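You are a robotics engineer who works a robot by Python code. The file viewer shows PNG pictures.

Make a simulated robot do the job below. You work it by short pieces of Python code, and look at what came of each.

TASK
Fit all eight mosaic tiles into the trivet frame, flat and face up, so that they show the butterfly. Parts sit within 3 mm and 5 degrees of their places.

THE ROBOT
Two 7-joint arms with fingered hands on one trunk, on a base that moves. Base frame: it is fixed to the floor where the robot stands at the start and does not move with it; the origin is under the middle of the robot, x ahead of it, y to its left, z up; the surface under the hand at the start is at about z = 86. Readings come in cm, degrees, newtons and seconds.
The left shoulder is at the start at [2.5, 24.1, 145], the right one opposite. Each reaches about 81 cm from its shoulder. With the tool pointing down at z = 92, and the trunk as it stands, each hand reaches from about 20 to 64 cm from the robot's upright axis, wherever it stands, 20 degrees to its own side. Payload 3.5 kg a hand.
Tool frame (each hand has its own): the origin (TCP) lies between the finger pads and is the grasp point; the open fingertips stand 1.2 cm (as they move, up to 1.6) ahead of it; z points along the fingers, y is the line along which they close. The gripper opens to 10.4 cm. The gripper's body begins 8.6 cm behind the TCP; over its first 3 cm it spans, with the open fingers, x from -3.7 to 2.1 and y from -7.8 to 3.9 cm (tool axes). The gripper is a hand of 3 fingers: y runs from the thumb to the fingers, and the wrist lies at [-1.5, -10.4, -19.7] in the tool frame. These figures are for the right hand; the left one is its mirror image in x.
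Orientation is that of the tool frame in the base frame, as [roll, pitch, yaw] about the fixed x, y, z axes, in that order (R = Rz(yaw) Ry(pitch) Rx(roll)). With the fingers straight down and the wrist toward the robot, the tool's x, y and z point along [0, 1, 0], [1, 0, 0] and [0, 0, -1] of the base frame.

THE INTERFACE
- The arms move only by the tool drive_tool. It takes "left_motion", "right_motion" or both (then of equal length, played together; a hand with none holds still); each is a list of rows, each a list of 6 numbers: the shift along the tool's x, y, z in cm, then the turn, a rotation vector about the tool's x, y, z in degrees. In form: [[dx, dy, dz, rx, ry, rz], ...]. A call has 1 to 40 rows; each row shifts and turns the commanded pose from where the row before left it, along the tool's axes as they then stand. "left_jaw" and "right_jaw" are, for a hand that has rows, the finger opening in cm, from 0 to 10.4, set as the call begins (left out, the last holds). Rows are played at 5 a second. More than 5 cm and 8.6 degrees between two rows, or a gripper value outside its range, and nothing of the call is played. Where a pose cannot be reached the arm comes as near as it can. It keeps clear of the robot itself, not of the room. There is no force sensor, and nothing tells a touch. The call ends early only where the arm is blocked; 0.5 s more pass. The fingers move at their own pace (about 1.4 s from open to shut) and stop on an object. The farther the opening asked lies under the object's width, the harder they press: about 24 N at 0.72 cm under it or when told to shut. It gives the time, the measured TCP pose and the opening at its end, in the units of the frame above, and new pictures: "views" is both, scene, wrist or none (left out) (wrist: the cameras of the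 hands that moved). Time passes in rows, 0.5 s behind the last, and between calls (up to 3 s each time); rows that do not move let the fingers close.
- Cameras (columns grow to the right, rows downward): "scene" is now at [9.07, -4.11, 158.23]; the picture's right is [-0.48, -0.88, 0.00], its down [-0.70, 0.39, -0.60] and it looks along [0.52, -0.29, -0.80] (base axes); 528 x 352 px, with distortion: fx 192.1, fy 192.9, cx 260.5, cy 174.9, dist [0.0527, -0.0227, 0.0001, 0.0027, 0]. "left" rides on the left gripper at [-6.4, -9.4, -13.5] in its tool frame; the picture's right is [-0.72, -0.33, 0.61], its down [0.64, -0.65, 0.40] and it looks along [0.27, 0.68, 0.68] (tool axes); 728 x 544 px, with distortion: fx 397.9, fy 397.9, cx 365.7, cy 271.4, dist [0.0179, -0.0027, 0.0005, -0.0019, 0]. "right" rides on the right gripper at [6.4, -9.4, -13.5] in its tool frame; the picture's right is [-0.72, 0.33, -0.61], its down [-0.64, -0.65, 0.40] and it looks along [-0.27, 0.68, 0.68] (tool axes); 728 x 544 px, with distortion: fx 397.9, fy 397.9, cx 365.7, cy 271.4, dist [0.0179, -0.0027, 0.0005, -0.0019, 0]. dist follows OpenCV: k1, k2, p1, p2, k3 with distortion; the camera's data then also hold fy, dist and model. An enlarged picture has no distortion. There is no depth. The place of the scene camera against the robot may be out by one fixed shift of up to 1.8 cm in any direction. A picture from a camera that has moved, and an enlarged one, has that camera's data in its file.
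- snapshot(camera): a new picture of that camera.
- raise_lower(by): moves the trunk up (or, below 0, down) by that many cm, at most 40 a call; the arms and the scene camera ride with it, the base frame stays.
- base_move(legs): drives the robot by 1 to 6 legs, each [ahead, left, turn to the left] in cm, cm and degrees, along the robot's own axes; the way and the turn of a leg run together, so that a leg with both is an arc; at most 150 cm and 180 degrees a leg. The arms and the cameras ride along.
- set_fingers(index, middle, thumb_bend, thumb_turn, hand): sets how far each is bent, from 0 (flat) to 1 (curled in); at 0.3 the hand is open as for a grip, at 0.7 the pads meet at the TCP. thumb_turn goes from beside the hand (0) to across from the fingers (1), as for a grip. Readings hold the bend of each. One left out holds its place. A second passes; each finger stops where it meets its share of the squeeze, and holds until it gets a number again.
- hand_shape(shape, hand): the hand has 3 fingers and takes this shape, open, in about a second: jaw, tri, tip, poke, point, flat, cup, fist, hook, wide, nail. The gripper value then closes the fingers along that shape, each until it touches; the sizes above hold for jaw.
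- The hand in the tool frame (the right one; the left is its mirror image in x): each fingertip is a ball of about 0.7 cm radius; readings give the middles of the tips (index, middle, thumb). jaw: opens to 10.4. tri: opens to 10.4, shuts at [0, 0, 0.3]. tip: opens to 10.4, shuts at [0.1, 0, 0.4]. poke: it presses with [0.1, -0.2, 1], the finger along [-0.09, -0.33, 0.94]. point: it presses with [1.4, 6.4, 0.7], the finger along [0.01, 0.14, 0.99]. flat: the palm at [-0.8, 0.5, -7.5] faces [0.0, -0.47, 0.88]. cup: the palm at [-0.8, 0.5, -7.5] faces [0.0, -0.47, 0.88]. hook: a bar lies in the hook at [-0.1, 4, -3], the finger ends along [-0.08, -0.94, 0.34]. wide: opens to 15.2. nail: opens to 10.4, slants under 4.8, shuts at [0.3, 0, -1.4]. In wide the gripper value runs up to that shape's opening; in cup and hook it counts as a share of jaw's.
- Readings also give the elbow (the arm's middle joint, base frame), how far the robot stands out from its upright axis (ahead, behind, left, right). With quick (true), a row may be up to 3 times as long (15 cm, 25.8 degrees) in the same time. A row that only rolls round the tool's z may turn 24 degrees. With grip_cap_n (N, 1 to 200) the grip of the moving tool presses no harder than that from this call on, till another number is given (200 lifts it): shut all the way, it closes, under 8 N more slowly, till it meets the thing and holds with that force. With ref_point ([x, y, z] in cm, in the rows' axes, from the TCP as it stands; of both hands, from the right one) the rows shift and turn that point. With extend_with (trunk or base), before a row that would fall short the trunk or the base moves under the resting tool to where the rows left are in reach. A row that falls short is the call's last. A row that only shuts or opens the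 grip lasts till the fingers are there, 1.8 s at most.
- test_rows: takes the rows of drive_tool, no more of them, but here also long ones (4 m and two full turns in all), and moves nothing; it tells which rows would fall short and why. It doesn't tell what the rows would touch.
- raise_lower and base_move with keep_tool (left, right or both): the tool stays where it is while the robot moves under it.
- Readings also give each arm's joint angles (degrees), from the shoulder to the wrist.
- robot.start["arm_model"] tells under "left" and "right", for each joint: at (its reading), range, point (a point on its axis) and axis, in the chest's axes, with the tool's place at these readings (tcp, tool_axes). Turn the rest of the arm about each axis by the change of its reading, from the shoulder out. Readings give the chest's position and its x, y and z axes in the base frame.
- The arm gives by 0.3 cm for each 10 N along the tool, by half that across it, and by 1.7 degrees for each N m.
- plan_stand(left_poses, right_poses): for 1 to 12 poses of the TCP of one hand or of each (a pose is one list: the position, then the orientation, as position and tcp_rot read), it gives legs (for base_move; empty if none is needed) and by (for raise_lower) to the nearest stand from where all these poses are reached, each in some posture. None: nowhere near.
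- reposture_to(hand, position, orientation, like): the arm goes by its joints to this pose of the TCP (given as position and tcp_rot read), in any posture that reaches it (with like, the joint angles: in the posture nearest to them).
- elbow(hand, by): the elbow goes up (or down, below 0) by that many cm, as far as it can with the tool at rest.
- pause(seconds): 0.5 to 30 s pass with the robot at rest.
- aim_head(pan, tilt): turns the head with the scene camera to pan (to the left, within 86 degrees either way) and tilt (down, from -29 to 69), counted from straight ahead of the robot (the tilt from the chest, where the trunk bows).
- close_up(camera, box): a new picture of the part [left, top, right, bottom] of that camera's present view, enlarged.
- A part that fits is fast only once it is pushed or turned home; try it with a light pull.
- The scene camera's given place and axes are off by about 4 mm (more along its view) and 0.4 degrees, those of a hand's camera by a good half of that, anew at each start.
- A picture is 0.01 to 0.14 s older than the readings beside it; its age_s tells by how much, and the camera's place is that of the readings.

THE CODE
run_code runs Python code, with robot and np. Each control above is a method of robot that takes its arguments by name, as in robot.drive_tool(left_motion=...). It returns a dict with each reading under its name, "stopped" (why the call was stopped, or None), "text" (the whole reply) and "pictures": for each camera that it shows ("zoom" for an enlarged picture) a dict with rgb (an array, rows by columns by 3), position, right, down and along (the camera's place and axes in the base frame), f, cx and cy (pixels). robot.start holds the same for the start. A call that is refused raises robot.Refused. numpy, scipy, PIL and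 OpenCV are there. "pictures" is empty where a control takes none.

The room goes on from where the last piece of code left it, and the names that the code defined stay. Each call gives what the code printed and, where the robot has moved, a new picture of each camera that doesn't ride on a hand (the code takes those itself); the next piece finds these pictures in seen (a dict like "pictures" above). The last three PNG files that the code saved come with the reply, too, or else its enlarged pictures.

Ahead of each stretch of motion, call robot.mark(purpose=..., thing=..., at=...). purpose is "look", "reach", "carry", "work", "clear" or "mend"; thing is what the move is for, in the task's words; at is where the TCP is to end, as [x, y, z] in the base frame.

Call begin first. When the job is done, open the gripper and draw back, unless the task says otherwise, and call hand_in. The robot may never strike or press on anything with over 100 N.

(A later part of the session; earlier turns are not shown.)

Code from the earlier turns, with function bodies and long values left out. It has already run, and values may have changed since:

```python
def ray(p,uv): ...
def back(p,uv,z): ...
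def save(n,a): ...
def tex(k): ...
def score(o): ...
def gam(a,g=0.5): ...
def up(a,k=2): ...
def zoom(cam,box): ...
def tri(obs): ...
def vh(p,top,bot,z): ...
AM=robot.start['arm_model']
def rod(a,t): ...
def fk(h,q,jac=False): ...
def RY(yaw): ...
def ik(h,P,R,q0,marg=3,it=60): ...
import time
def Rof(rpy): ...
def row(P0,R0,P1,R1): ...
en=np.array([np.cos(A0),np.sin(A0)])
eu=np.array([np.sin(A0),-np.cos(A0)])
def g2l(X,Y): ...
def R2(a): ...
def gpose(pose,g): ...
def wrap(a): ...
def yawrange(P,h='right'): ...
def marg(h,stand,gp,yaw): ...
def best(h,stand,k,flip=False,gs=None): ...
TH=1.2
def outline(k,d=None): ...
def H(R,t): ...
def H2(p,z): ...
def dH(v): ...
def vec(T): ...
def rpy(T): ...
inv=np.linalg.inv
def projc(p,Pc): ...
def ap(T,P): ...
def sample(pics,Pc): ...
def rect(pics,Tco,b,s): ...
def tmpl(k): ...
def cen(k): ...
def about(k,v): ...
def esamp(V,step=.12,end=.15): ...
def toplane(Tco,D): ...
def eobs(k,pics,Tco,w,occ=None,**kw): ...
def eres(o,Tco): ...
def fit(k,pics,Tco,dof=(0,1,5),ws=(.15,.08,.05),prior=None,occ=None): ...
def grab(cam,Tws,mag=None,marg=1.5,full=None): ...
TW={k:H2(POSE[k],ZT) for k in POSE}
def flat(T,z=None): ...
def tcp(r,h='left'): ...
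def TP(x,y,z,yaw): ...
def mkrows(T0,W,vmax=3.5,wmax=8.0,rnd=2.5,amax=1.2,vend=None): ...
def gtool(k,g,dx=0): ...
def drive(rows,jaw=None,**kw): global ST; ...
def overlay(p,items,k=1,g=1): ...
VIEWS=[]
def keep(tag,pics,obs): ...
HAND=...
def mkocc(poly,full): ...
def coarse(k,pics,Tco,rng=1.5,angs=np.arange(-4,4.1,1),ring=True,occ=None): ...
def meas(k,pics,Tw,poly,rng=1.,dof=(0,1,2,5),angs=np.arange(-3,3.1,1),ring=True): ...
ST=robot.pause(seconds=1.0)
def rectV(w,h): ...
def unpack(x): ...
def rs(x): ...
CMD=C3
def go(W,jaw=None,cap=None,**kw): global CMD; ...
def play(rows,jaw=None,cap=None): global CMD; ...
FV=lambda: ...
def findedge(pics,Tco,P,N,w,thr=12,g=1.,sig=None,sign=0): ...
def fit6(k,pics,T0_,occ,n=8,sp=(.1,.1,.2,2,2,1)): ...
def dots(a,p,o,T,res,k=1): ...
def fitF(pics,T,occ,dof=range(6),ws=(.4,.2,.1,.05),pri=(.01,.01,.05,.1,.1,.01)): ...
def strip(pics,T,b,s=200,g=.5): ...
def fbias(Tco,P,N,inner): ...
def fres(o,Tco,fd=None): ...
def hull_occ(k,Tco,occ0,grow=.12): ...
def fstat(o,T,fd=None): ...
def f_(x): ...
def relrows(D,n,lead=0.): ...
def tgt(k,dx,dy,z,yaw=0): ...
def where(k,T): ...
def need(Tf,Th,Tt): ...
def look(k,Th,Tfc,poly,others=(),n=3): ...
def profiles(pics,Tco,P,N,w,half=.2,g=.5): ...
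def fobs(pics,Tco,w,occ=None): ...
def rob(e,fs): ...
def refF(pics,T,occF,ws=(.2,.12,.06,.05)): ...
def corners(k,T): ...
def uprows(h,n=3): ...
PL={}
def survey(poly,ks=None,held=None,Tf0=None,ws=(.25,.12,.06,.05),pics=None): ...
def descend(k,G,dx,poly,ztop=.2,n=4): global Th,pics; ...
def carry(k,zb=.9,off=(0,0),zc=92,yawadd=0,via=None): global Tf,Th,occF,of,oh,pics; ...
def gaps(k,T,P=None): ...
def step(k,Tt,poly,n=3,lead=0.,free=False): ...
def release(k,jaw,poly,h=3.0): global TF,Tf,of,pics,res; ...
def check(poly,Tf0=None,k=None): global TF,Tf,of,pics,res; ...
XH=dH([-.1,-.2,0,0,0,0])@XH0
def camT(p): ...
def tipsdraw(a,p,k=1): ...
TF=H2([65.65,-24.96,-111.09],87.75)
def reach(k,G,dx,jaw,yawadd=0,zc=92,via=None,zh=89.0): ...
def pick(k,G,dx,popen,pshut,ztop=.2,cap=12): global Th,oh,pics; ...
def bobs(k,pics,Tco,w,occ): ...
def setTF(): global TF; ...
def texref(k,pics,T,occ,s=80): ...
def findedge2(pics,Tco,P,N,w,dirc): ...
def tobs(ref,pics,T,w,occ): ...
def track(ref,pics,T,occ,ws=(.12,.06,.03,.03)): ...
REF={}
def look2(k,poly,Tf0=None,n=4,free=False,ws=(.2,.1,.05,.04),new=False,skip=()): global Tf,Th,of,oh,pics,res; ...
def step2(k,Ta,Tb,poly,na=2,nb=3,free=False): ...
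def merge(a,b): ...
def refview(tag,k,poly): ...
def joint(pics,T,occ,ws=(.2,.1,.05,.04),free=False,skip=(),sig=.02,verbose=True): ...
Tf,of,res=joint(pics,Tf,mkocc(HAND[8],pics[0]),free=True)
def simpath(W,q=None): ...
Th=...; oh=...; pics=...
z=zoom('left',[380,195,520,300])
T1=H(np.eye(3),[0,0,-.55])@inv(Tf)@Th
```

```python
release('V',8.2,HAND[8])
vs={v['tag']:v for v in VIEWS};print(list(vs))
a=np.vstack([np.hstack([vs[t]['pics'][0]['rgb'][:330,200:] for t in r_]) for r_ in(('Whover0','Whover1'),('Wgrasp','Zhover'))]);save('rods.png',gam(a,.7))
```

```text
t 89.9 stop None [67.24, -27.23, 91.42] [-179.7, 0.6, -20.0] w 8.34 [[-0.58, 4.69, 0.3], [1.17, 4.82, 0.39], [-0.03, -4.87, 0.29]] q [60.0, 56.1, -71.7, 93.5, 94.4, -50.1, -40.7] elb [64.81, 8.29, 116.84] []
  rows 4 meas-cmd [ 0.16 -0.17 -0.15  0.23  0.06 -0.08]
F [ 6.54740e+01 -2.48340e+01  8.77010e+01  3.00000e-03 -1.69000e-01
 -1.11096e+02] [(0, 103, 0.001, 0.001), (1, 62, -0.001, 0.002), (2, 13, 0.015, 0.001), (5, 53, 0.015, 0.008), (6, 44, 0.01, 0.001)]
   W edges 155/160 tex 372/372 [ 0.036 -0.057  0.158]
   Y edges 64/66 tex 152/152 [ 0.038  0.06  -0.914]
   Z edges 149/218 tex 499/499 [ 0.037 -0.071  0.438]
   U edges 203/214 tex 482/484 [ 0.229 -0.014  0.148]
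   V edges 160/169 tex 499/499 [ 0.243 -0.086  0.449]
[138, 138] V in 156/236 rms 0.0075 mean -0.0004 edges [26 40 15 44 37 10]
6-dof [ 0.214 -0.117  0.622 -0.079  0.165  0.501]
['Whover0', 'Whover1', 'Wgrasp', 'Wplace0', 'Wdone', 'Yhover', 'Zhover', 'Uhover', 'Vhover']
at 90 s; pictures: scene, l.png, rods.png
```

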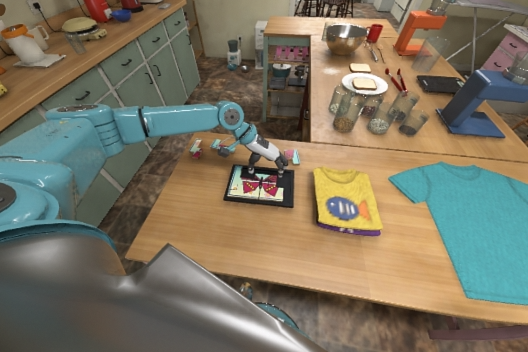

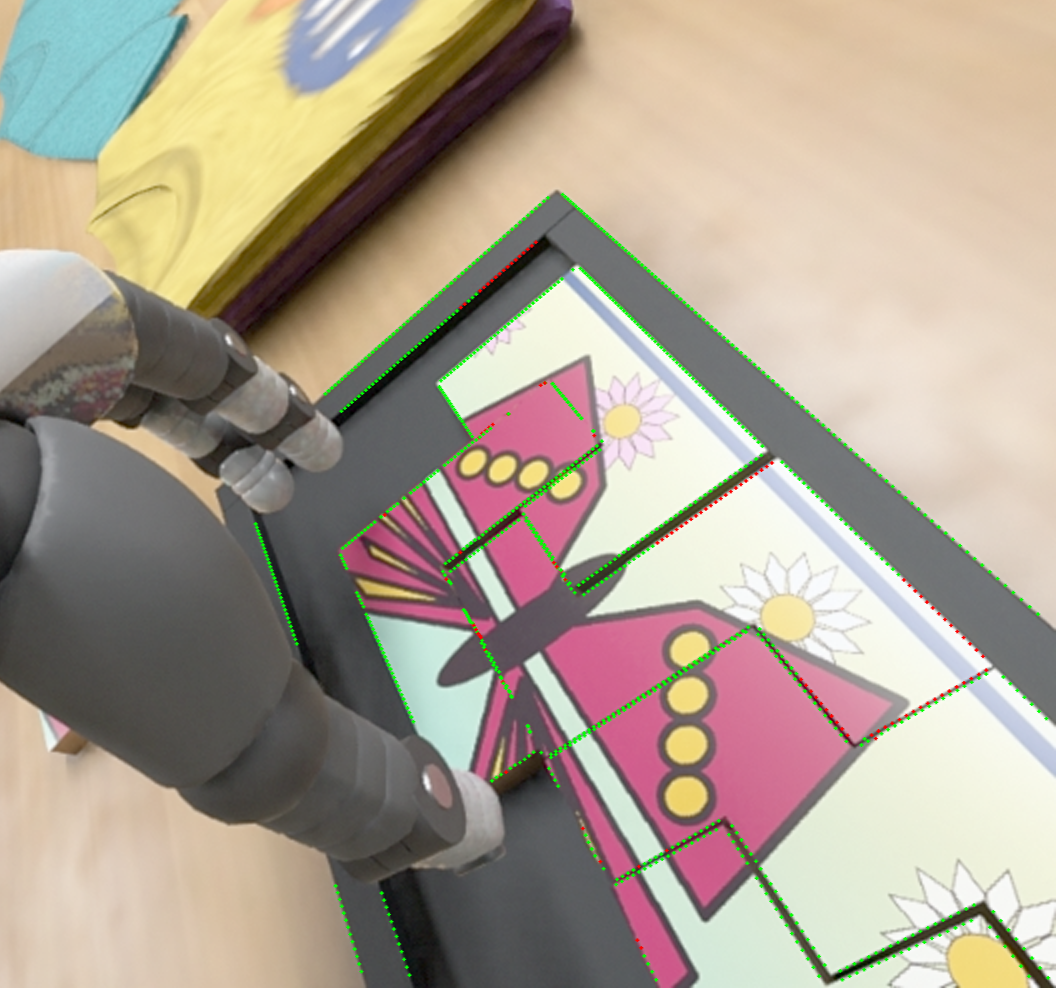

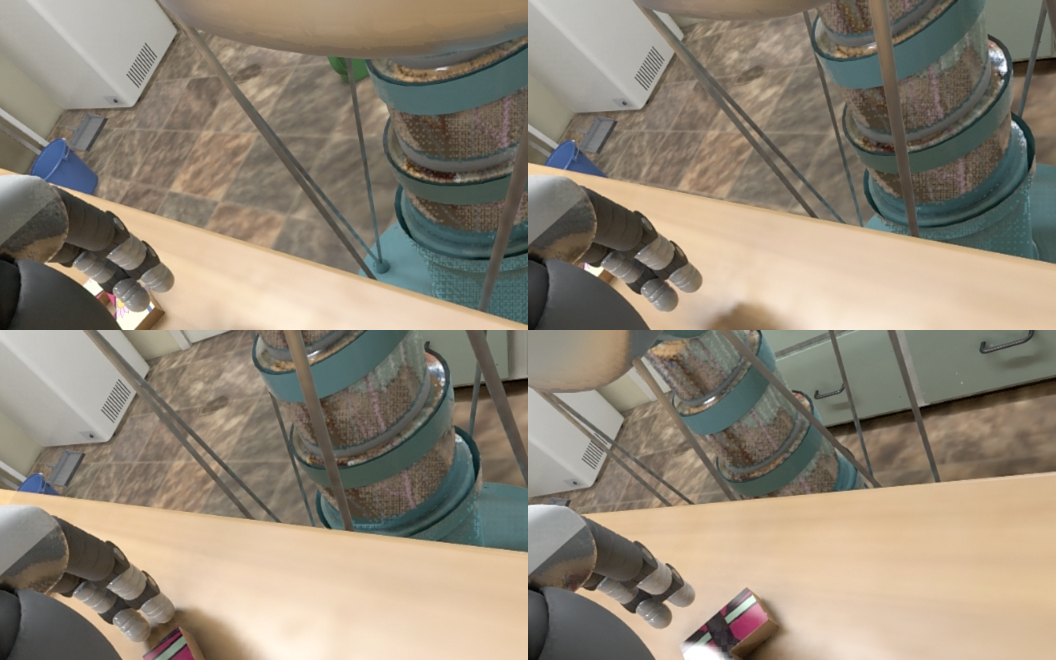

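```python
for kk in res: PL[kk]=H(np.eye(3),[-.025,0,0])@res[kk][0]
rods={'A':[('Whover0',(365,10),(572,278)),('Whover1',(317,8),(487,218)),('Wgrasp',(290,2),(448,186)),('Zhover',(217,63),(340,175))],
'B':[('Whover0',(727,160),(684,312)),('Whover1',(550,0),(585,235)),('Wgrasp',(495,2),(547,198)),('Zhover',(309,32),(407,168))],
'C':[('Wgrasp',(677,2),(727,120)),('Zhover',(402,5),(549,156))]}
base=np.array(ST['robot x, y, heading'])
for nm,L in rods.items():
    for z in(78,86,95):
        A=[];b=[]
        for t,u,v in L:
            p=vs[t]['pics'][0];d=ray(p,[u,v]);n=np.cross(d[0],d[1]);n/=np.linalg.norm(n);A.append(n[:2]);b.append(n@p['position']-n[2]*z)
        xy=np.linalg.lstsq(np.array(A),np.array(b),rcond=None)[0];print(nm,z,'robot axes',(R2(-base[2])@(xy-base[:2])).round(1),'n',(xy@en).round(1))
p=vs['Zhover']['pics'][0];print('table edge n',(back(p,[[300,181],[700,143]],86.0)[:,:2]@en).round(1),'robot n,u',base[:2]@en,base[:2]@eu)
```

```text
A 78 robot axes [14.  -6.9] n 30.6
A 86 robot axes [ 13.1 -11.4] n 28.2
A 95 robot axes [ 12.2 -16.4] n 25.5
B 78 robot axes [11.9 12.3] n 35.6
B 86 robot axes [11.3 13.3] n 35.4
B 95 robot axes [10.6 14.3] n 35.2
C 78 robot axes [ 2.9 15.9] n 28.6
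C 86 robot axes [ 4.1 15.1] n 29.4
C 95 robot axes [ 5.5 14.1] n 30.3
table edge n [42.4 42.4] robot n,u 20.073978427756806 4.0132144325907095
at 90 s; pictures: none, as the robot has not moved
```

```python
GP=(2.25,1,90,2);GN=(7,2.72,0,2);GL=(6.2,.5,-90,1)
Cw=H(np.array(ST['chest axes']).T,ST['chest position']);Bw=H2(base,0);Crel=inv(Bw)@Cw
lo,hi=np.array(AM['left']['range']).T
def evalseq(stand,seq,q0,dz=0):
    C=H2(stand,dz)@Crel;Ci=inv(C);q=np.array(q0,float);worst=0;elb=999;out=[]
    for a,b in zip(seq[:-1],seq[1:]):
        n=max(2,int(max(abs(b[3]-a[3])/20,np.linalg.norm(np.subtract(b[:3],a[:3]))/8))+1)
        for t in np.linspace(0,1,n+1)[1:]:
            w=np.array(a)+(np.array(b)-a)*t;T=Ci@TP(*w);q,e,_=ik('left',T[:3,3],T[:3,:3],q,marg=6,it=25);worst=max(worst,e);elb=min(elb,q[3])
        out.append(q.round(0))
    return worst,elb,out
def seqof(k,G,ypick,rot):
    g=rpy(TW[k]@gtool(k,G));gp=rpy(TF@gtool(k,G));y1=ypick+wrap(g[5]-ypick);y2=y1+rot+wrap(gp[5]-y1-rot)
    return [[g[0],g[1],87.4,y1],[gp[0],gp[1],89.5,y2]]
SEQ={'P':seqof('P',GP,-11,80),'N':seqof('N',GN,153,-175),'L':seqof('L',GL,59,-170)};print(SEQ)
c=rpy(CMD);out=[];t0=time.time()
for hd in(-30,-21,-12,-3):
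    a=np.radians(-hd);nmax=41.3-max(13.1*np.cos(a)-11.4*np.sin(a),11.3*np.cos(a)+13.3*np.sin(a))
    for u in(0,4,8,12):
        stand=np.r_[en*nmax+eu*u,-22.4+hd];r_={}
        for k in SEQ:
            w,e,_=evalseq(stand,[[c[0],c[1],92,c[5]]]+SEQ[k],ST['left_joint angles']);r_[k]=(round(w,1),round(e))
        print(hd,round(nmax,1),u,r_)
print('here',{k:evalseq(base,[[c[0],c[1],92,c[5]]]+SEQ[k],ST['left_joint angles'])[:2] for k in SEQ},time.time()-t0)
```

```text
{'P': [[np.float64(76.34415734785499), np.float64(-39.803768182987945), 87.4, np.float64(-11.062031898204964)], [np.float64(70.7230849451043), np.float64(-22.22743085361851), 89.5, np.float64(68.90999999999997)]], 'N': [[np.float64(88.21683861296212), np.float64(-4.3618286722427655), 87.4, np.float64(153.625696520239)], [np.float64(62.43808621998642), np.float64(-31.759713954995373), 89.5, np.float64(-21.090000000000032)]], 'L': [[np.float64(86.79286003832415), np.float64(-14.160132272349585), 87.4, np.float64(59.09666462056899)], [np.float64(68.33599491615162), np.float64(-31.89075979315455), 89.5, np.float64(-111.09)]]}
-30 24.9 0 {'P': (np.float64(0.0), 70), 'N': (np.float64(0.0), 91), 'L': (np.float64(0.0), 59)}
-30 24.9 4 {'P': (np.float64(0.0), 74), 'N': (np.float64(0.0), 91), 'L': (np.float64(0.0), 66)}
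-30 24.9 8 {'P': (np.float64(0.0), 77), 'N': (np.float64(0.0), 89), 'L': (np.float64(0.0), 71)}
-30 24.9 12 {'P': (np.float64(0.0), 79), 'N': (np.float64(0.0), 86), 'L': (np.float64(0.0), 75)}
-21 26.0 0 {'P': (np.float64(0.0), 59), 'N': (np.float64(0.0), 86), 'L': (np.float64(0.0), 44)}
-21 26.0 4 {'P': (np.float64(0.0), 65), 'N': (np.float64(0.0), 86), 'L': (np.float64(0.0), 54)}
-21 26.0 8 {'P': (np.float64(0.0), 69), 'N': (np.float64(0.0), 84), 'L': (np.float64(0.0), 61)}
-21 26.0 12 {'P': (np.float64(0.0), 71), 'N': (np.float64(0.0), 82), 'L': (np.float64(0.0), 66)}
-12 27.5 0 {'P': (np.float64(0.0), 47), 'N': (np.float64(0.0), 80), 'L': (np.float64(0.1), 11)}
-12 27.5 4 {'P': (np.float64(0.0), 55), 'N': (np.float64(0.0), 80), 'L': (np.float64(0.0), 39)}
-12 27.5 8 {'P': (np.float64(0.0), 60), 'N': (np.float64(0.0), 79), 'L': (np.float64(0.0), 49)}
-12 27.5 12 {'P': (np.float64(0.0), 63), 'N': (np.float64(0.0), 77), 'L': (np.float64(0.0), 56)}
-3 28.8 0 {'P': (np.float64(0.0), 25), 'N': (np.float64(0.0), 72), 'L': (np.float64(2.6), 8)}
-3 28.8 4 {'P': (np.float64(0.0), 39), 'N': (np.float64(0.0), 73), 'L': (np.float64(0.6), 8)}
-3 28.8 8 {'P': (np.float64(0.0), 47), 'N': (np.float64(0.0), 72), 'L': (np.float64(0.0), 29)}
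-3 28.8 12 {'P': (np.float64(0.0), 52), 'N': (np.float64(0.0), 70), 'L': (np.float64(0.0), 41)}
here {'P': (np.float64(0.017786594676397254), np.float64(33.40123159039911)), 'N': (np.float64(0.016701460404158677), np.float64(66.03711285405589)), 'L': (np.float64(4.6866364576336235), np.float64(11.35699150499247))} 2.1102702617645264
at 90 s; pictures: none, as the robot has not moved
```

```python
d=R2(-base[2])@(en*3.9+eu*4);g=SEQ['P'][0]
robot.mark(purpose='reach',thing='mosaic tile (P shape)',at=[float(g[0]),float(g[1]),87.4])
r=robot.base_move(legs=[[float(d[0]),float(d[1]),0]]);print(r['stopped'],r['robot x, y, heading'],r['left_position'],r['left_tcp_rot']);b2=np.array(r['robot x, y, heading']);print(b2[:2]@en,b2[:2]@eu)
CMD=H2(b2,0)@inv(Bw)@CMD;ST=r;base=b2;print(vec(inv(CMD)@tcp(ST)).round(2))
TF=H2([65.58,-24.9,-111.09],87.72)
if r['stopped'] is None: reach('P',GP,0,6.8,zc=91.8)
```

```text
None [19.03, -16.62, -43.4] [69.35, -32.43, 91.36] [-179.7, 0.7, -20.0]
23.927500674583875 8.114185816690929
[ 0.26  0.01 -0.09  0.23 -0.04  0.22]
[ 76.34 -39.8   87.17 180.     0.   -11.06] [ 70.65 -22.17  87.72 180.     0.    68.91]
t 93.0 stop None [76.59, -39.97, 89.11] [-179.8, 0.0, -11.4] w 6.95 [[-0.55, 4.11, 0.39], [1.14, 4.08, 0.42], [0.04, -4.2, 0.35]] q [63.7, 37.5, -68.7, 62.3, 94.2, -51.8, -46.8] elb [66.36, -6.27, 114.82] []
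  rows 7 meas-cmd [ 0.27  0.12 -0.11  0.2   0.    0.34]
at 93 s; pictures: scene, l.png
```

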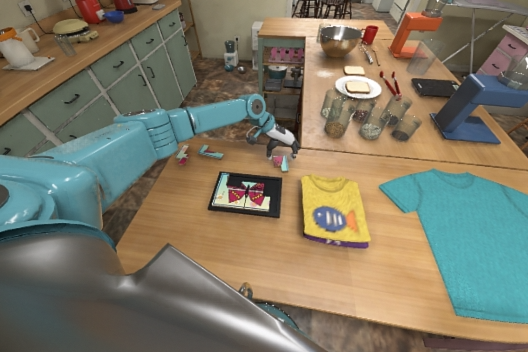

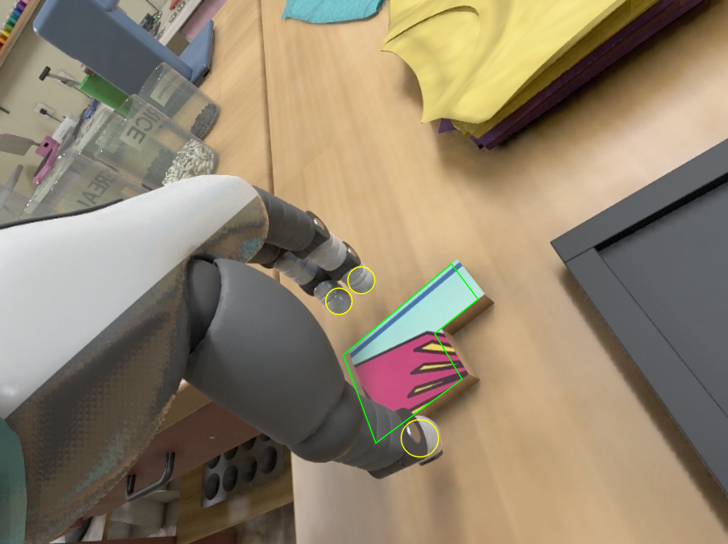

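```python
pick('P',GP,0,HAND[7],HAND[5],ztop=.14,cap=11)
```

```text
0.81 P in 149/194 rms 0.0047 mean -0.0010 [ 75.82  -39.96   87.134] [ -0.     0.   168.94]
moved [ 0.36  0.   -0.04 -0.    0.    0.  ]
move [-0.59 -0.15  1.78 -0.28  0.02 -0.43]
t 94.3 stop None [76.19, -39.91, 87.38] [179.7, -0.1, -10.8] w 6.95 [[-0.55, 4.11, 0.39], [1.14, 4.08, 0.42], [0.04, -4.2, 0.35]] q [61.3, 37.4, -68.4, 62.3, 93.9, -49.5, -47.3] elb [66.18, -6.11, 114.23] []
  rows 4 meas-cmd [ 0.45  0.16 -0.16 -0.02  0.08  0.17]
0.81 P in 100/194 rms 0.0045 mean -0.0004 [ 75.906 -39.995  87.242] [  0.     0.   168.92]
grip point in tool [-0.03 -0.03  0.12  0.35 -0.09  0.18]
t 95.8 stop None [76.2, -39.9, 87.37] [179.7, -0.1, -10.8] w 4.48 [[-0.63, 2.71, 0.41], [1.05, 2.8, 0.45], [-0.05, -3.28, 0.31]] q [61.3, 37.4, -68.4, 62.3, 93.8, -49.5, -47.3] elb [66.18, -6.11, 114.23] []
  rows 1 meas-cmd [ 0.46  0.15 -0.15 -0.02  0.08  0.17]
[78, 78, 78, 30] P in 80/194 rms 0.0027 mean 0.0002 edges [ 9 19 19 16 22]
GRIPPED; grip point in tool [-0.07 -0.4   0.05  0.63  0.04 -0.87]
at 96 s; pictures: scene, l.png
```

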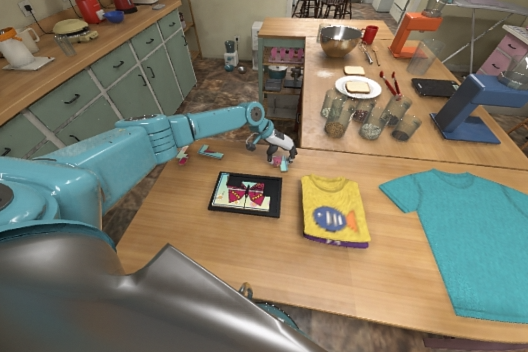

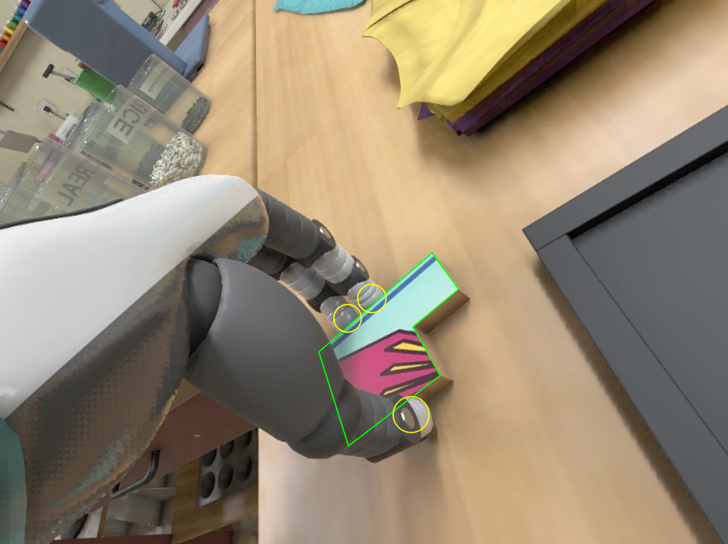

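```python
REF['P']=refview('Phover','P',HAND[7])
Th,oh=track(REF['P'],pics,Th,mkocc(HAND[5],pics[0]));print(vec(XH@Th@gtool('P',GP)).round(2))
carry('P',zb=.6,off=(.13,.2));look2('P',HAND[5],free=True,ws=(.35,.2,.1,.05,.04))
```

```text
Phover P in 150/194 rms 0.0043 mean -0.0010 500
track P 369 500 rms 0.0007 edges 81 85
[-0.06 -0.36  0.12  0.35 -0.19 -0.68]
to [ 70.9  -22.29  90.11 179.65  -0.19  68.23] 68.22898120510635
t 99.3 stop None [71.33, -22.3, 90.05] [-180.0, -0.4, 68.1] w 4.19 [[-0.63, 2.71, 0.41], [1.1, 2.69, 0.46], [0.03, -3.15, 0.33]] q [44.2, 67.3, -69.3, 124.6, 21.9, -74.6, 87.5] elb [64.87, 9.85, 116.73] []
  rows 15 meas-cmd [ 0.15  0.41  0.06 -0.    0.4   0.13]
track P 367 500 rms 0.0014 edges 86 86
F [ 6.57090e+01 -2.49010e+01  8.77030e+01 -3.20000e-02 -4.00000e-02
 -1.11138e+02] [(1, 20, 0.001, 0.001), (2, 73, -0.0, 0.001), (3, 24, 0.001, 0.002), (5, 20, -0.003, 0.004), (6, 66, 0.019, 0.023)]
   W edges 84/91 tex 330/330 [ 0.003 -0.083  0.219]
   Y edges 58/66 tex 160/160 [-0.001  0.029 -0.78 ]
   Z edges 102/135 tex 472/472 [ 0.007 -0.094  0.596]
   U edges 76/81 tex 225/225 [ 0.196 -0.032  0.208]
   V edges 164/183 tex 499/499 [ 0.205 -0.102  0.516]
TILE [-0.187  0.312  2.272 -0.469  0.052  0.436] in hand change [-0.029  0.056 -0.023 -0.168 -0.099  0.61 ] hand error [-0.045 -0.125 -0.023 -0.031  0.041 -0.048]
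  gaps {'L:Y': -0.214, 'U:rim': -0.254, 'D:V': 0.516, 'D:Y': 0.32, 'R:V': 0.427, 'D:W': 0.436} underside z 1.05..1.10
  tips in frame [[-3.92, 7.07, 2.0], [-5.65, 7.07, 1.96], [-4.67, 1.22, 2.08]]
at 99 s; pictures: scene, l.png
```

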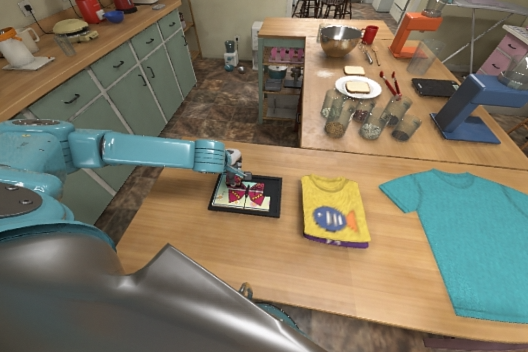

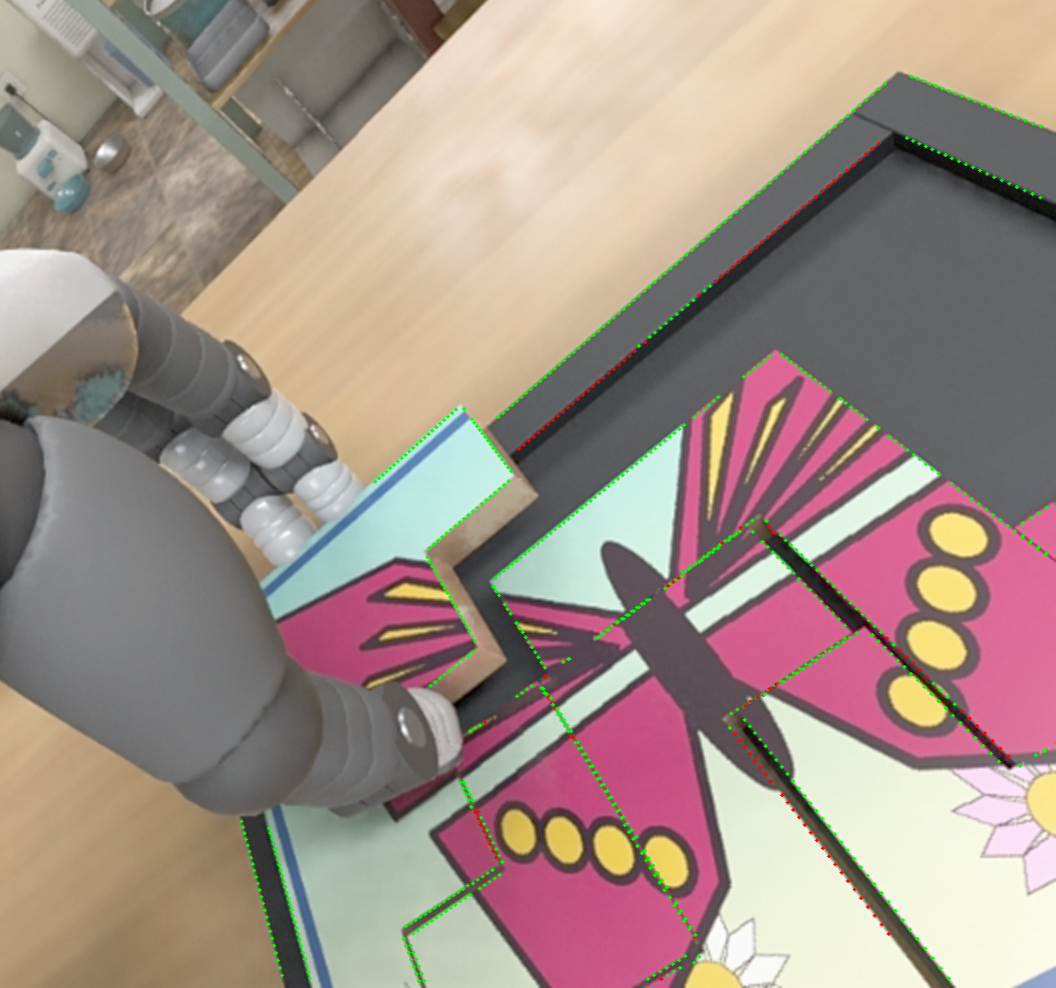

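```python
for kk in res: PL[kk]=res[kk][0]
step('P',tgt('P',.135,.1,1.85,0),HAND[5],n=3,lead=.3)
```

```text
move [-0.328 -0.207  0.42  -0.472 -0.044  0.433]
t 100.2 stop None [71.09, -22.52, 89.82] [179.5, 0.1, 67.5] w 4.17 [[-0.63, 2.71, 0.41], [1.1, 2.69, 0.46], [0.03, -3.15, 0.33]] q [43.4, 67.0, -69.5, 124.9, 20.3, -74.1, 88.3] elb [64.75, 10.25, 116.38] []
  rows 3 meas-cmd [ 0.19  0.47 -0.13 -0.03 -0.06  0.3 ]
track P 366 500 rms 0.0012 edges 86 86
F [ 6.57060e+01 -2.50250e+01  8.77500e+01 -5.30000e-02 -1.21000e-01
 -1.11125e+02] [(1, 25, 0.001, 0.001), (2, 71, -0.0, 0.001), (3, 25, 0.001, 0.002), (5, 25, 0.0, 0.003), (6, 63, 0.021, 0.024)]
   W edges 79/87 tex 306/306 [ 0.002 -0.083  0.231]
   Y edges 56/65 tex 137/137 [-0.002  0.028 -0.798]
   Z edges 100/137 tex 472/472 [ 0.006 -0.094  0.593]
   U edges 92/96 tex 289/292 [ 0.194 -0.03   0.2  ]
   V edges 178/194 tex 499/499 [ 0.205 -0.101  0.528]
TILE [ 0.147  0.069  1.963  0.008  0.251 -0.353] in hand change [-0.005 -0.006 -0.006 -0.05   0.659 -0.275] hand error [-0.016 -0.023 -0.118 -0.066 -0.408  0.075]
  gaps {'L:Y': 0.146, 'U:rim': -0.009, 'D:V': 0.225, 'D:Y': 0.132, 'R:V': 0.1, 'D:W': 0.189} underside z 0.74..0.78
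  tips in frame [[-3.56, 6.83, 1.73], [-5.29, 6.85, 1.68], [-4.36, 0.98, 1.75]]
at 100 s; pictures: scene, l.png
```

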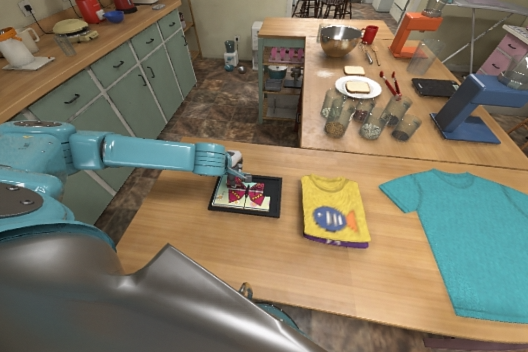

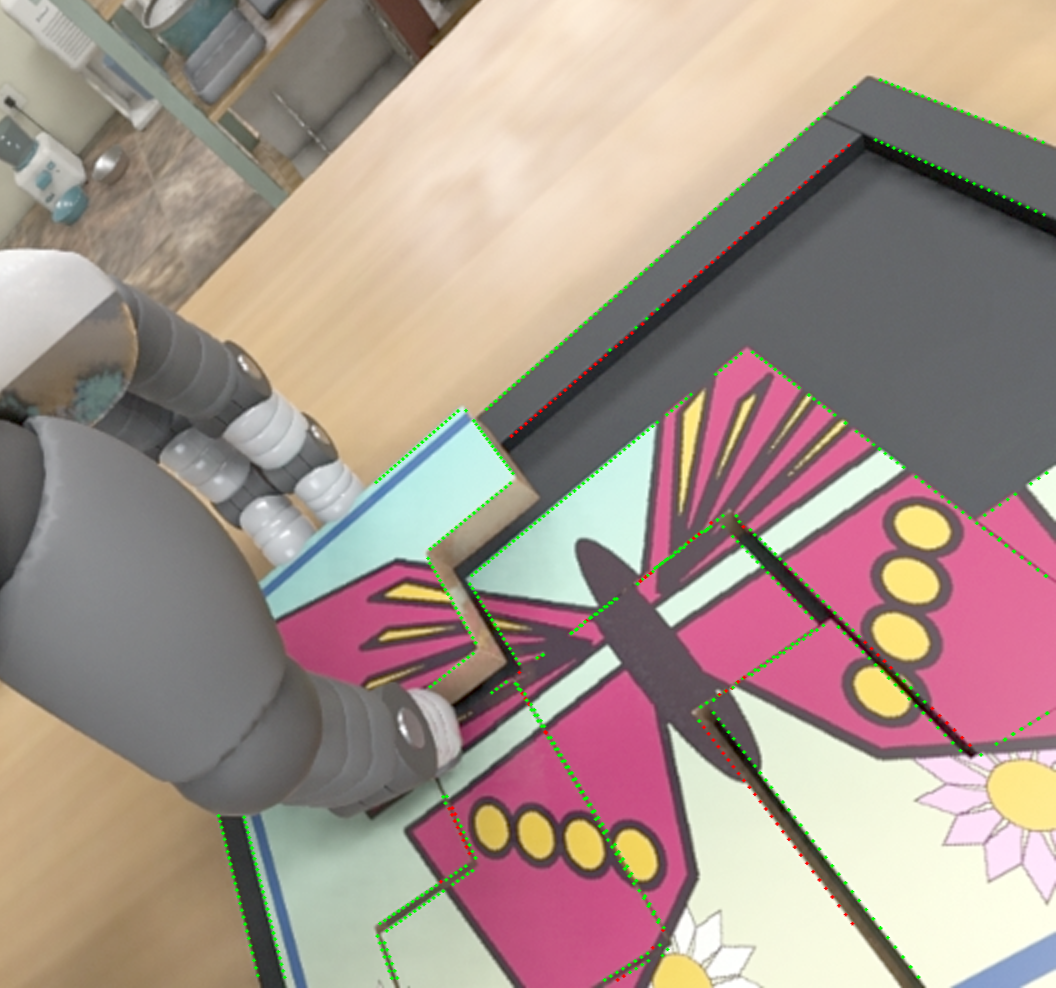

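```python
step('P',tgt('P',.14,-.005,1.44,-.2)@about('P',[0,0,0,0,.2,0]),HAND[5],n=3)
```

```text
move [ 0.007 -0.08   0.522  0.007 -0.05  -0.154]
t 101.1 stop None [71.01, -22.64, 89.44] [179.5, 0.1, 67.5] w 4.17 [[-0.63, 2.71, 0.41], [1.1, 2.69, 0.46], [0.03, -3.15, 0.33]] q [43.1, 66.6, -69.6, 124.3, 19.9, -73.7, 88.3] elb [64.54, 10.28, 116.55] []
  rows 3 meas-cmd [ 0.04  0.52 -0.27 -0.03 -0.01  0.45]
track P 366 500 rms 0.0012 edges 87 87
F [ 6.55790e+01 -2.49440e+01  8.77710e+01 -7.00000e-03 -3.70000e-02
 -1.11094e+02] [(1, 25, 0.001, 0.001), (2, 71, 0.0, 0.001), (3, 25, 0.001, 0.002), (5, 25, 0.0, 0.004), (6, 62, 0.021, 0.024)]
   W edges 80/89 tex 295/295 [ 0.004 -0.082  0.206]
   Y edges 56/64 tex 138/138 [-0.002  0.027 -0.788]
   Z edges 93/134 tex 472/472 [ 0.007 -0.096  0.588]
   U edges 92/97 tex 285/288 [ 0.195 -0.031  0.195]
   V edges 160/171 tex 499/499 [ 0.204 -0.102  0.516]
TILE [ 0.216  0.08   1.624 -0.034  0.289 -0.561] in hand change [-0.007 -0.005  0.007 -0.055  0.084 -0.188] hand error [-0.081  0.094 -0.176 -0.022  0.003  0.173]
  gaps {'L:Y': 0.222, 'U:rim': -0.031, 'D:V': 0.221, 'D:Y': 0.155, 'R:V': 0.033, 'D:W': 0.193} underside z 0.40..0.44
  tips in frame [[-3.48, 6.84, 1.38], [-5.21, 6.87, 1.33], [-4.28, 1.0, 1.4]]
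at 101 s; pictures: scene, l.png
```

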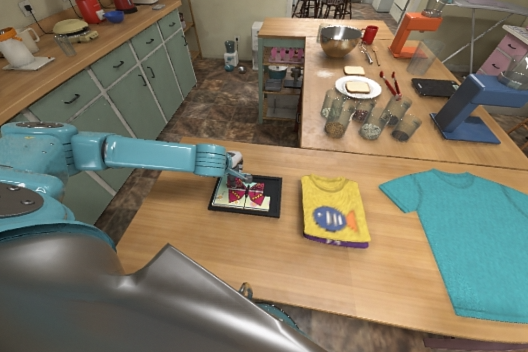

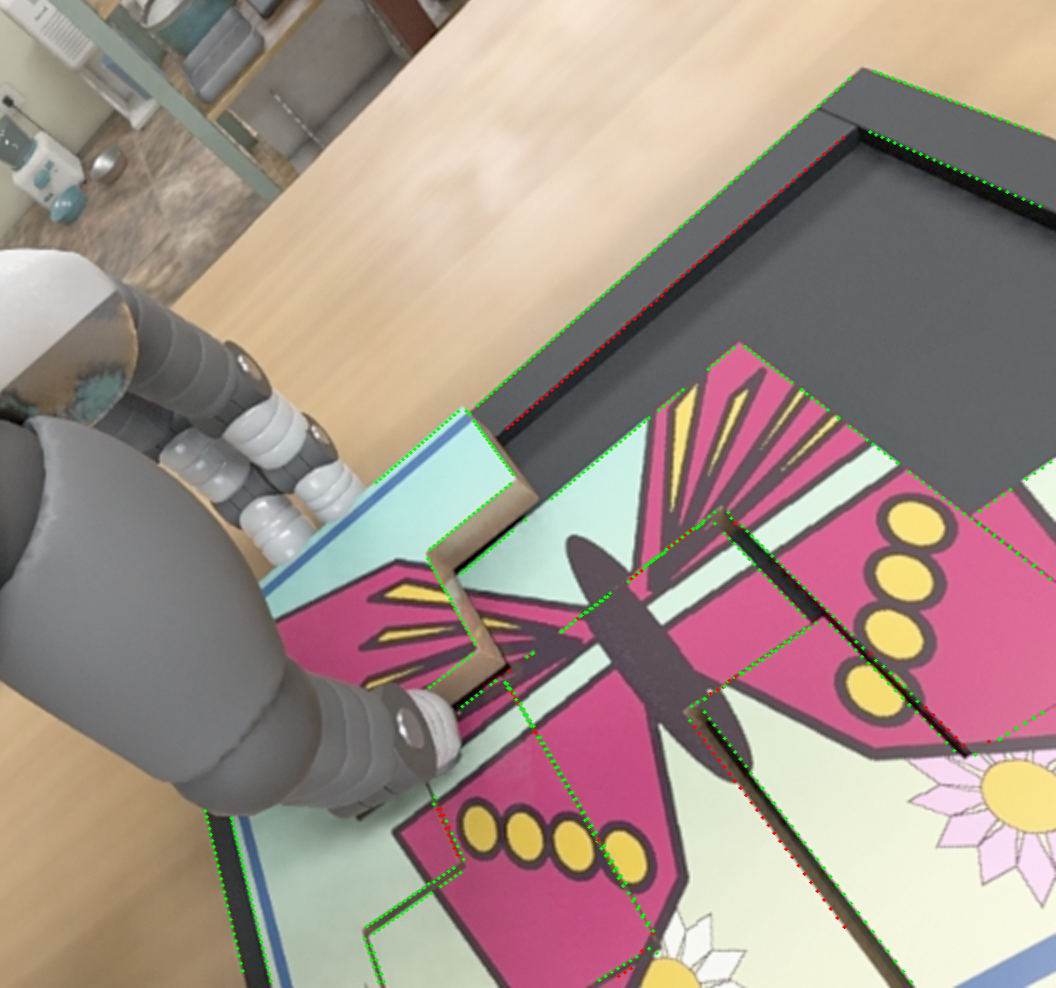

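```python
step('P',tgt('P',.14,-.04,1.66,0)@about('P',[0,0,0,0,.25,0]),HAND[5],n=2)
```

```text
move [ 0.073 -0.123 -0.037 -0.036 -0.032 -0.561]
t 101.7 stop None [70.93, -22.49, 89.58] [179.7, 0.2, 68.1] w 4.17 [[-0.63, 2.71, 0.41], [1.1, 2.69, 0.46], [0.03, -3.15, 0.33]] q [43.0, 66.7, -69.5, 124.5, 20.1, -74.1, 88.8] elb [64.54, 10.28, 116.55] []
  rows 2 meas-cmd [ 0.07  0.52 -0.37  0.2  -0.07  0.41]
track P 367 500 rms 0.0013 edges 87 87
F [ 6.56610e+01 -2.51060e+01  8.77330e+01  2.00000e-03 -2.60000e-02
 -1.11076e+02] [(1, 25, 0.001, 0.001), (2, 71, -0.0, 0.001), (3, 25, 0.0, 0.002), (5, 25, -0.0, 0.005), (6, 63, 0.022, 0.024)]
   W edges 76/83 tex 292/292 [-0.001 -0.089  0.168]
   Y edges 57/65 tex 133/134 [-0.002  0.029 -0.775]
   Z edges 96/136 tex 472/472 [ 0.008 -0.094  0.586]
   U edges 94/98 tex 311/314 [ 0.196 -0.029  0.186]
   V edges 141/158 tex 499/499 [ 0.206 -0.101  0.516]
TILE [ 0.139 -0.017  1.613 -0.323  0.29   0.031] in hand change [ 0.003  0.018 -0.002 -0.045  0.062  0.066] hand error [ 0.005  0.006  0.045  0.278 -0.026  0.032]
  gaps {'L:Y': 0.123, 'U:rim': 0.101, 'D:V': 0.16, 'D:Y': 0.017, 'R:V': 0.108, 'D:W': 0.117} underside z 0.38..0.45
  tips in frame [[-3.59, 6.73, 1.36], [-5.32, 6.74, 1.31], [-4.33, 0.88, 1.41]]
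at 102 s; pictures: scene, l.png
```

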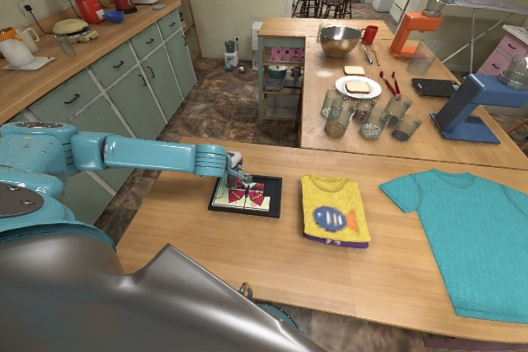

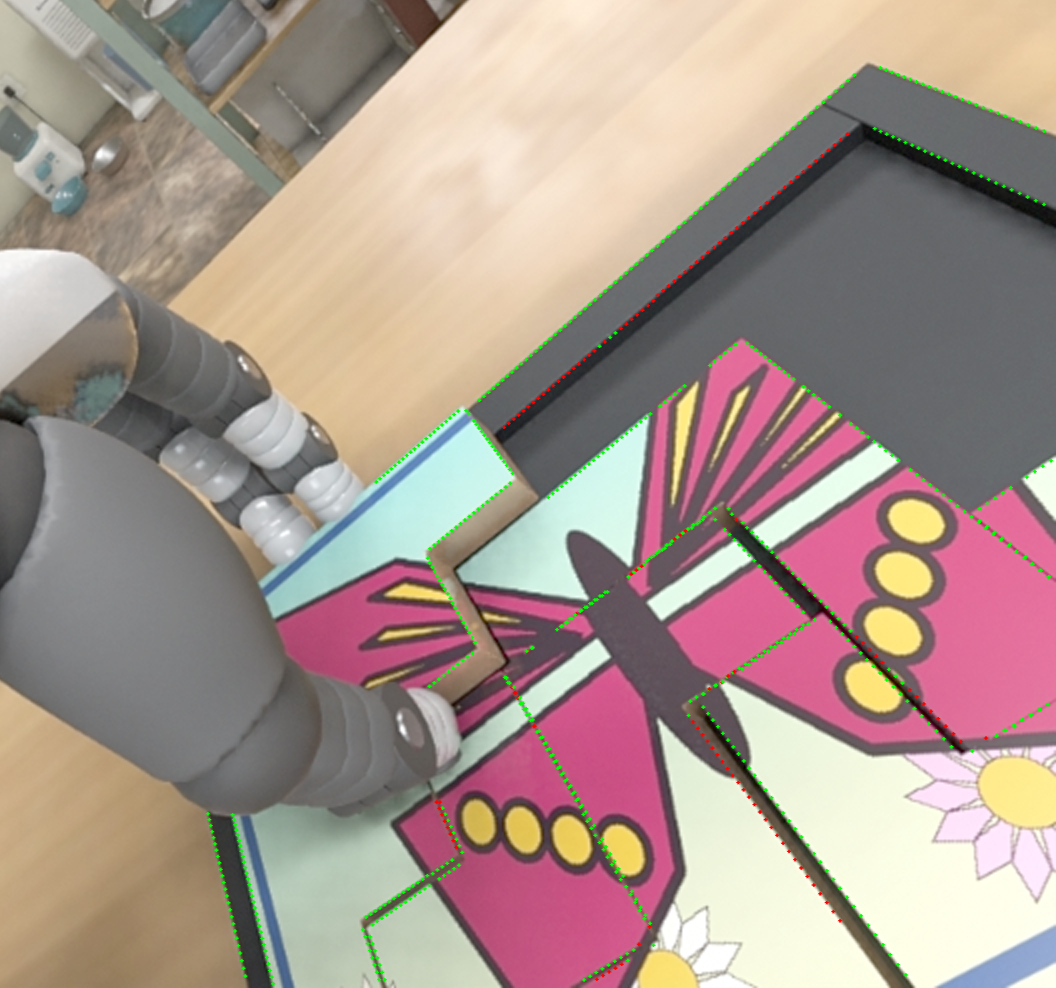

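```python
release('P',5.7,HAND[6])
```

```text
t 103.7 stop None [70.85, -22.35, 92.36] [179.6, 0.1, 68.0] w 5.81 [[-0.64, 3.62, 0.4], [1.15, 3.48, 0.46], [-0.02, -3.7, 0.37]] q [45.1, 68.6, -67.3, 128.3, 23.9, -77.2, 87.3] elb [64.71, 10.42, 117.1] []
  rows 4 meas-cmd [ 0.17  0.39 -0.15  0.1   0.03  0.51]
F [ 6.57600e+01 -2.49830e+01  8.77670e+01 -2.40000e-02 -2.60000e-02
 -1.11167e+02] [(1, 25, 0.001, 0.0), (2, 131, -0.0, 0.001), (3, 20, 0.001, 0.002), (5, 25, -0.003, 0.002), (6, 63, 0.012, 0.015)]
   W edges 103/110 tex 341/341 [ 0.    -0.094  0.139]
   Y edges 64/78 tex 144/144 [-0.003 -0.002 -0.829]
   Z edges 108/147 tex 472/472 [ 0.01  -0.095  0.597]
   U edges 94/99 tex 322/325 [ 0.199 -0.03   0.195]
   V edges 174/189 tex 499/499 [ 0.206 -0.102  0.54 ]
   P edges 134/137 tex 471/471 [ 0.012  0.023 -0.116]
[124, 124] P in 136/194 rms 0.0062 mean 0.0007 edges [18 19 19 16 60  6]
6-dof [ 0.019  0.018  0.584 -0.095 -0.19  -0.263]
at 104 s; pictures: scene, l.png
```

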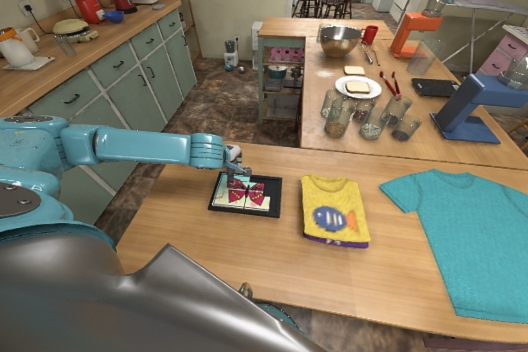

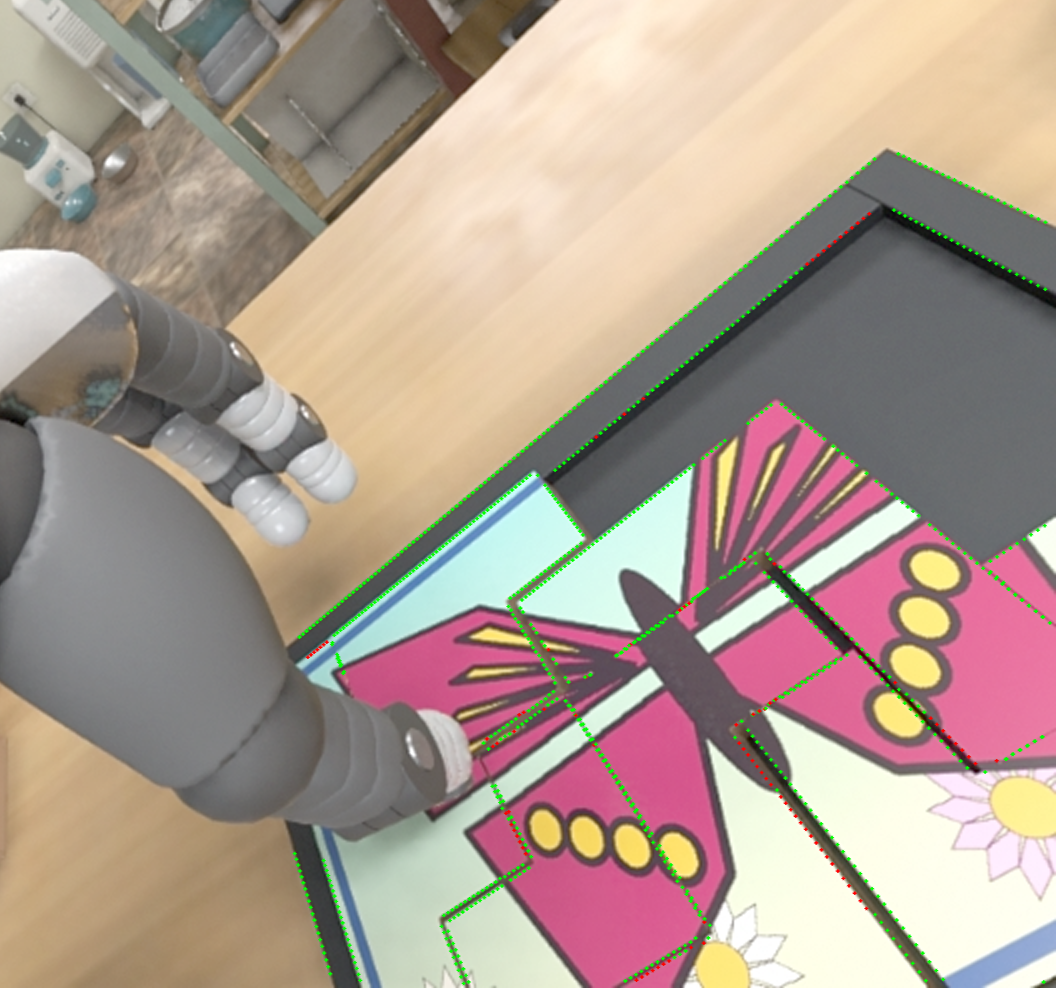

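```python
for kk in res: PL[kk]=res[kk][0]
setTF()
reach('N',GN,0,6.8,zc=92)
```

```text
[ 88.22  -4.36  87.2  180.     0.   153.63] [ 62.54 -31.78  87.75 180.     0.   -21.17]
t 107.1 stop None [88.72, -4.5, 89.16] [179.9, 0.1, 153.5] w 6.78 [[-0.6, 4.14, 0.4], [1.13, 4.11, 0.42], [-0.05, -4.19, 0.34]] q [48.1, 62.8, -57.9, 79.1, 40.9, -95.7, 122.1] elb [65.49, 7.6, 116.17] []
  rows 15 meas-cmd [-0.51  0.1  -0.16 -0.1  -0.1   0.13]
at 107 s; pictures: scene, l.png
```

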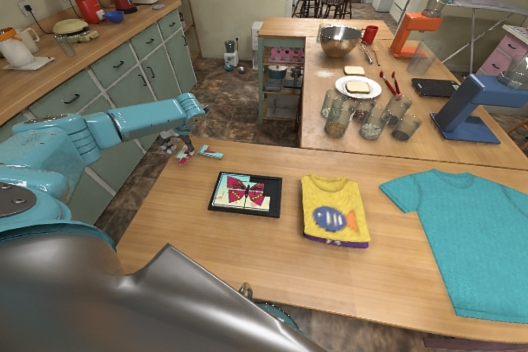

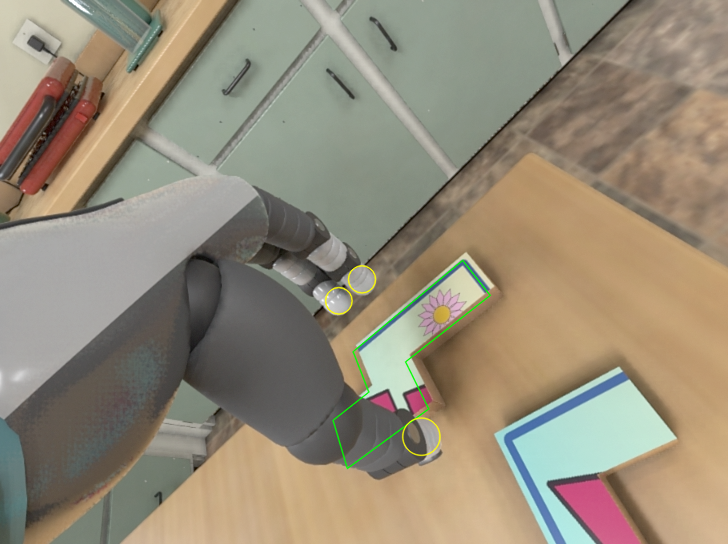

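```python
pick('N',GN,0,HAND[7],HAND[5],ztop=.17,cap=10)
REF['N']=refview('Nhover','N',HAND[7])
Th,oh=track(REF['N'],pics,Th,mkocc(HAND[5],pics[0]));print(vec(XH@Th@gtool('N',GN)).round(2))
```

```text
0.83 N in 161/232 rms 0.0064 mean 0.0011 [89.133 -4.426 87.329] [-0.    0.   63.96]
moved [ 0.1  -0.4   0.13 -0.    0.    0.33]
move [ 0.2  -0.15  1.79  0.03 -0.02 -0.6 ]
t 108.2 stop None [88.59, -4.38, 87.53] [180.0, -0.1, 153.9] w 6.78 [[-0.6, 4.14, 0.4], [1.13, 4.11, 0.42], [-0.05, -4.19, 0.34]] q [46.7, 61.6, -58.1, 77.3, 40.2, -93.9, 123.1] elb [65.24, 7.4, 115.6] []
  rows 4 meas-cmd [-0.54  0.17 -0.32 -0.03  0.12  0.33]
0.83 N in 165/232 rms 0.0068 mean 0.0013 [89.01  -4.457 87.233] [ 0.    0.   63.94]
grip point in tool [-0.05 -0.19  0.29  0.03 -0.08 -0.04]
Nhover N in 161/232 rms 0.0058 mean 0.0009 500
track N 425 500 rms 0.0007 edges 127 129
[-0.05 -0.19  0.29  0.02 -0.11 -0.04]
at 108 s; pictures: scene, l.png
```

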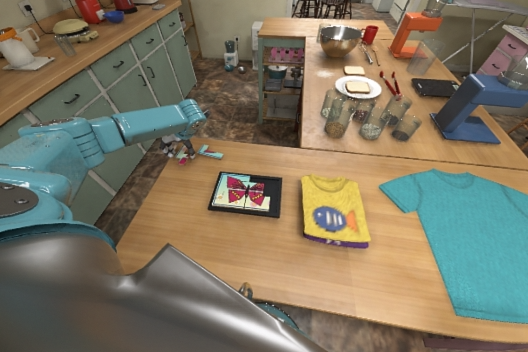

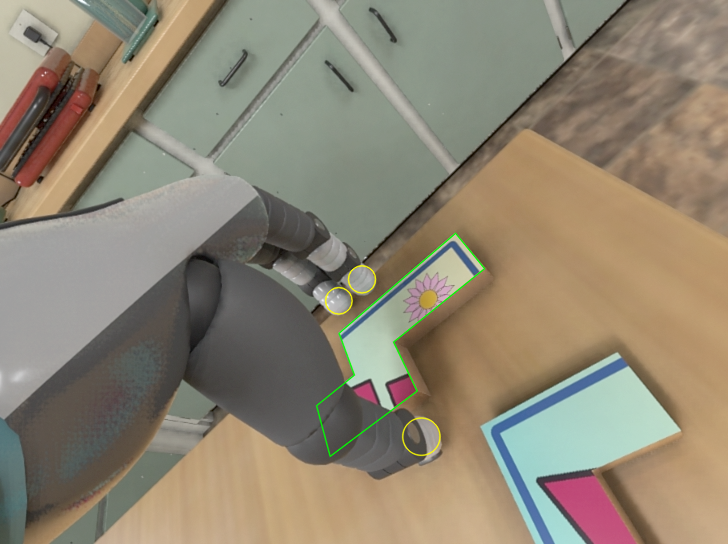

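```python
play([[0,0,.11,0,0,0]])
pics=grab('left',[(TW['N'],outline('N'))],marg=1.2);Th,oh=track(REF['N'],pics,Th,mkocc(HAND[7],pics[0]),ws=(.2,.1,.05,.03));e=vec(XH@Th@gtool('N',GN));print(e.round(2))
if .05<e[2]<.235:
    play([[0]*6],jaw=0,cap=10)
    pics=grab('left',[(TW['N'],outline('N'))],marg=1.2);Th,oh=track(REF['N'],pics,Th,mkocc(HAND[5],pics[0]),ws=(.3,.2,.1,.05,.03));print('GRIPPED',vec(XH@Th@gtool('N',GN)).round(2))
z2=zoom('left',[290,230,550,460]);save('z2.png',tipsdraw(overlay(z2,[(Th,outline('N'),(0,255,0))],g=.7),z2))
```

```text
t 108.8 stop None [88.55, -4.35, 87.32] [180.0, -0.1, 153.9] w 6.78 [[-0.6, 4.14, 0.4], [1.13, 4.11, 0.42], [-0.05, -4.19, 0.34]] q [46.6, 61.4, -58.2, 77.1, 40.1, -93.8, 123.1] elb [65.48, 7.4, 115.89] []
  rows 1 meas-cmd [-0.49  0.18 -0.22 -0.03  0.12  0.33]
track N 500 500 rms 0.0008 edges 151 153
[-0.03 -0.13  0.14 -0.02 -0.09 -0.06]
t 110.3 stop None [88.56, -4.32, 87.35] [180.0, 0.0, 153.9] w 4.55 [[-0.62, 2.68, 0.53], [1.15, 2.91, 0.38], [-0.03, -3.35, 0.31]] q [46.6, 61.4, -58.2, 77.1, 40.1, -93.8, 123.1] elb [65.23, 7.25, 115.75] []
  rows 1 meas-cmd [-0.49  0.21 -0.25 -0.03  0.02  0.33]
track N 107 500 rms 0.0076 edges 21 35
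GRIPPED [-0.08 -0.56 -0.36 -7.45  1.08 -0.71]
at 110 s; pictures: scene, z2.png
```

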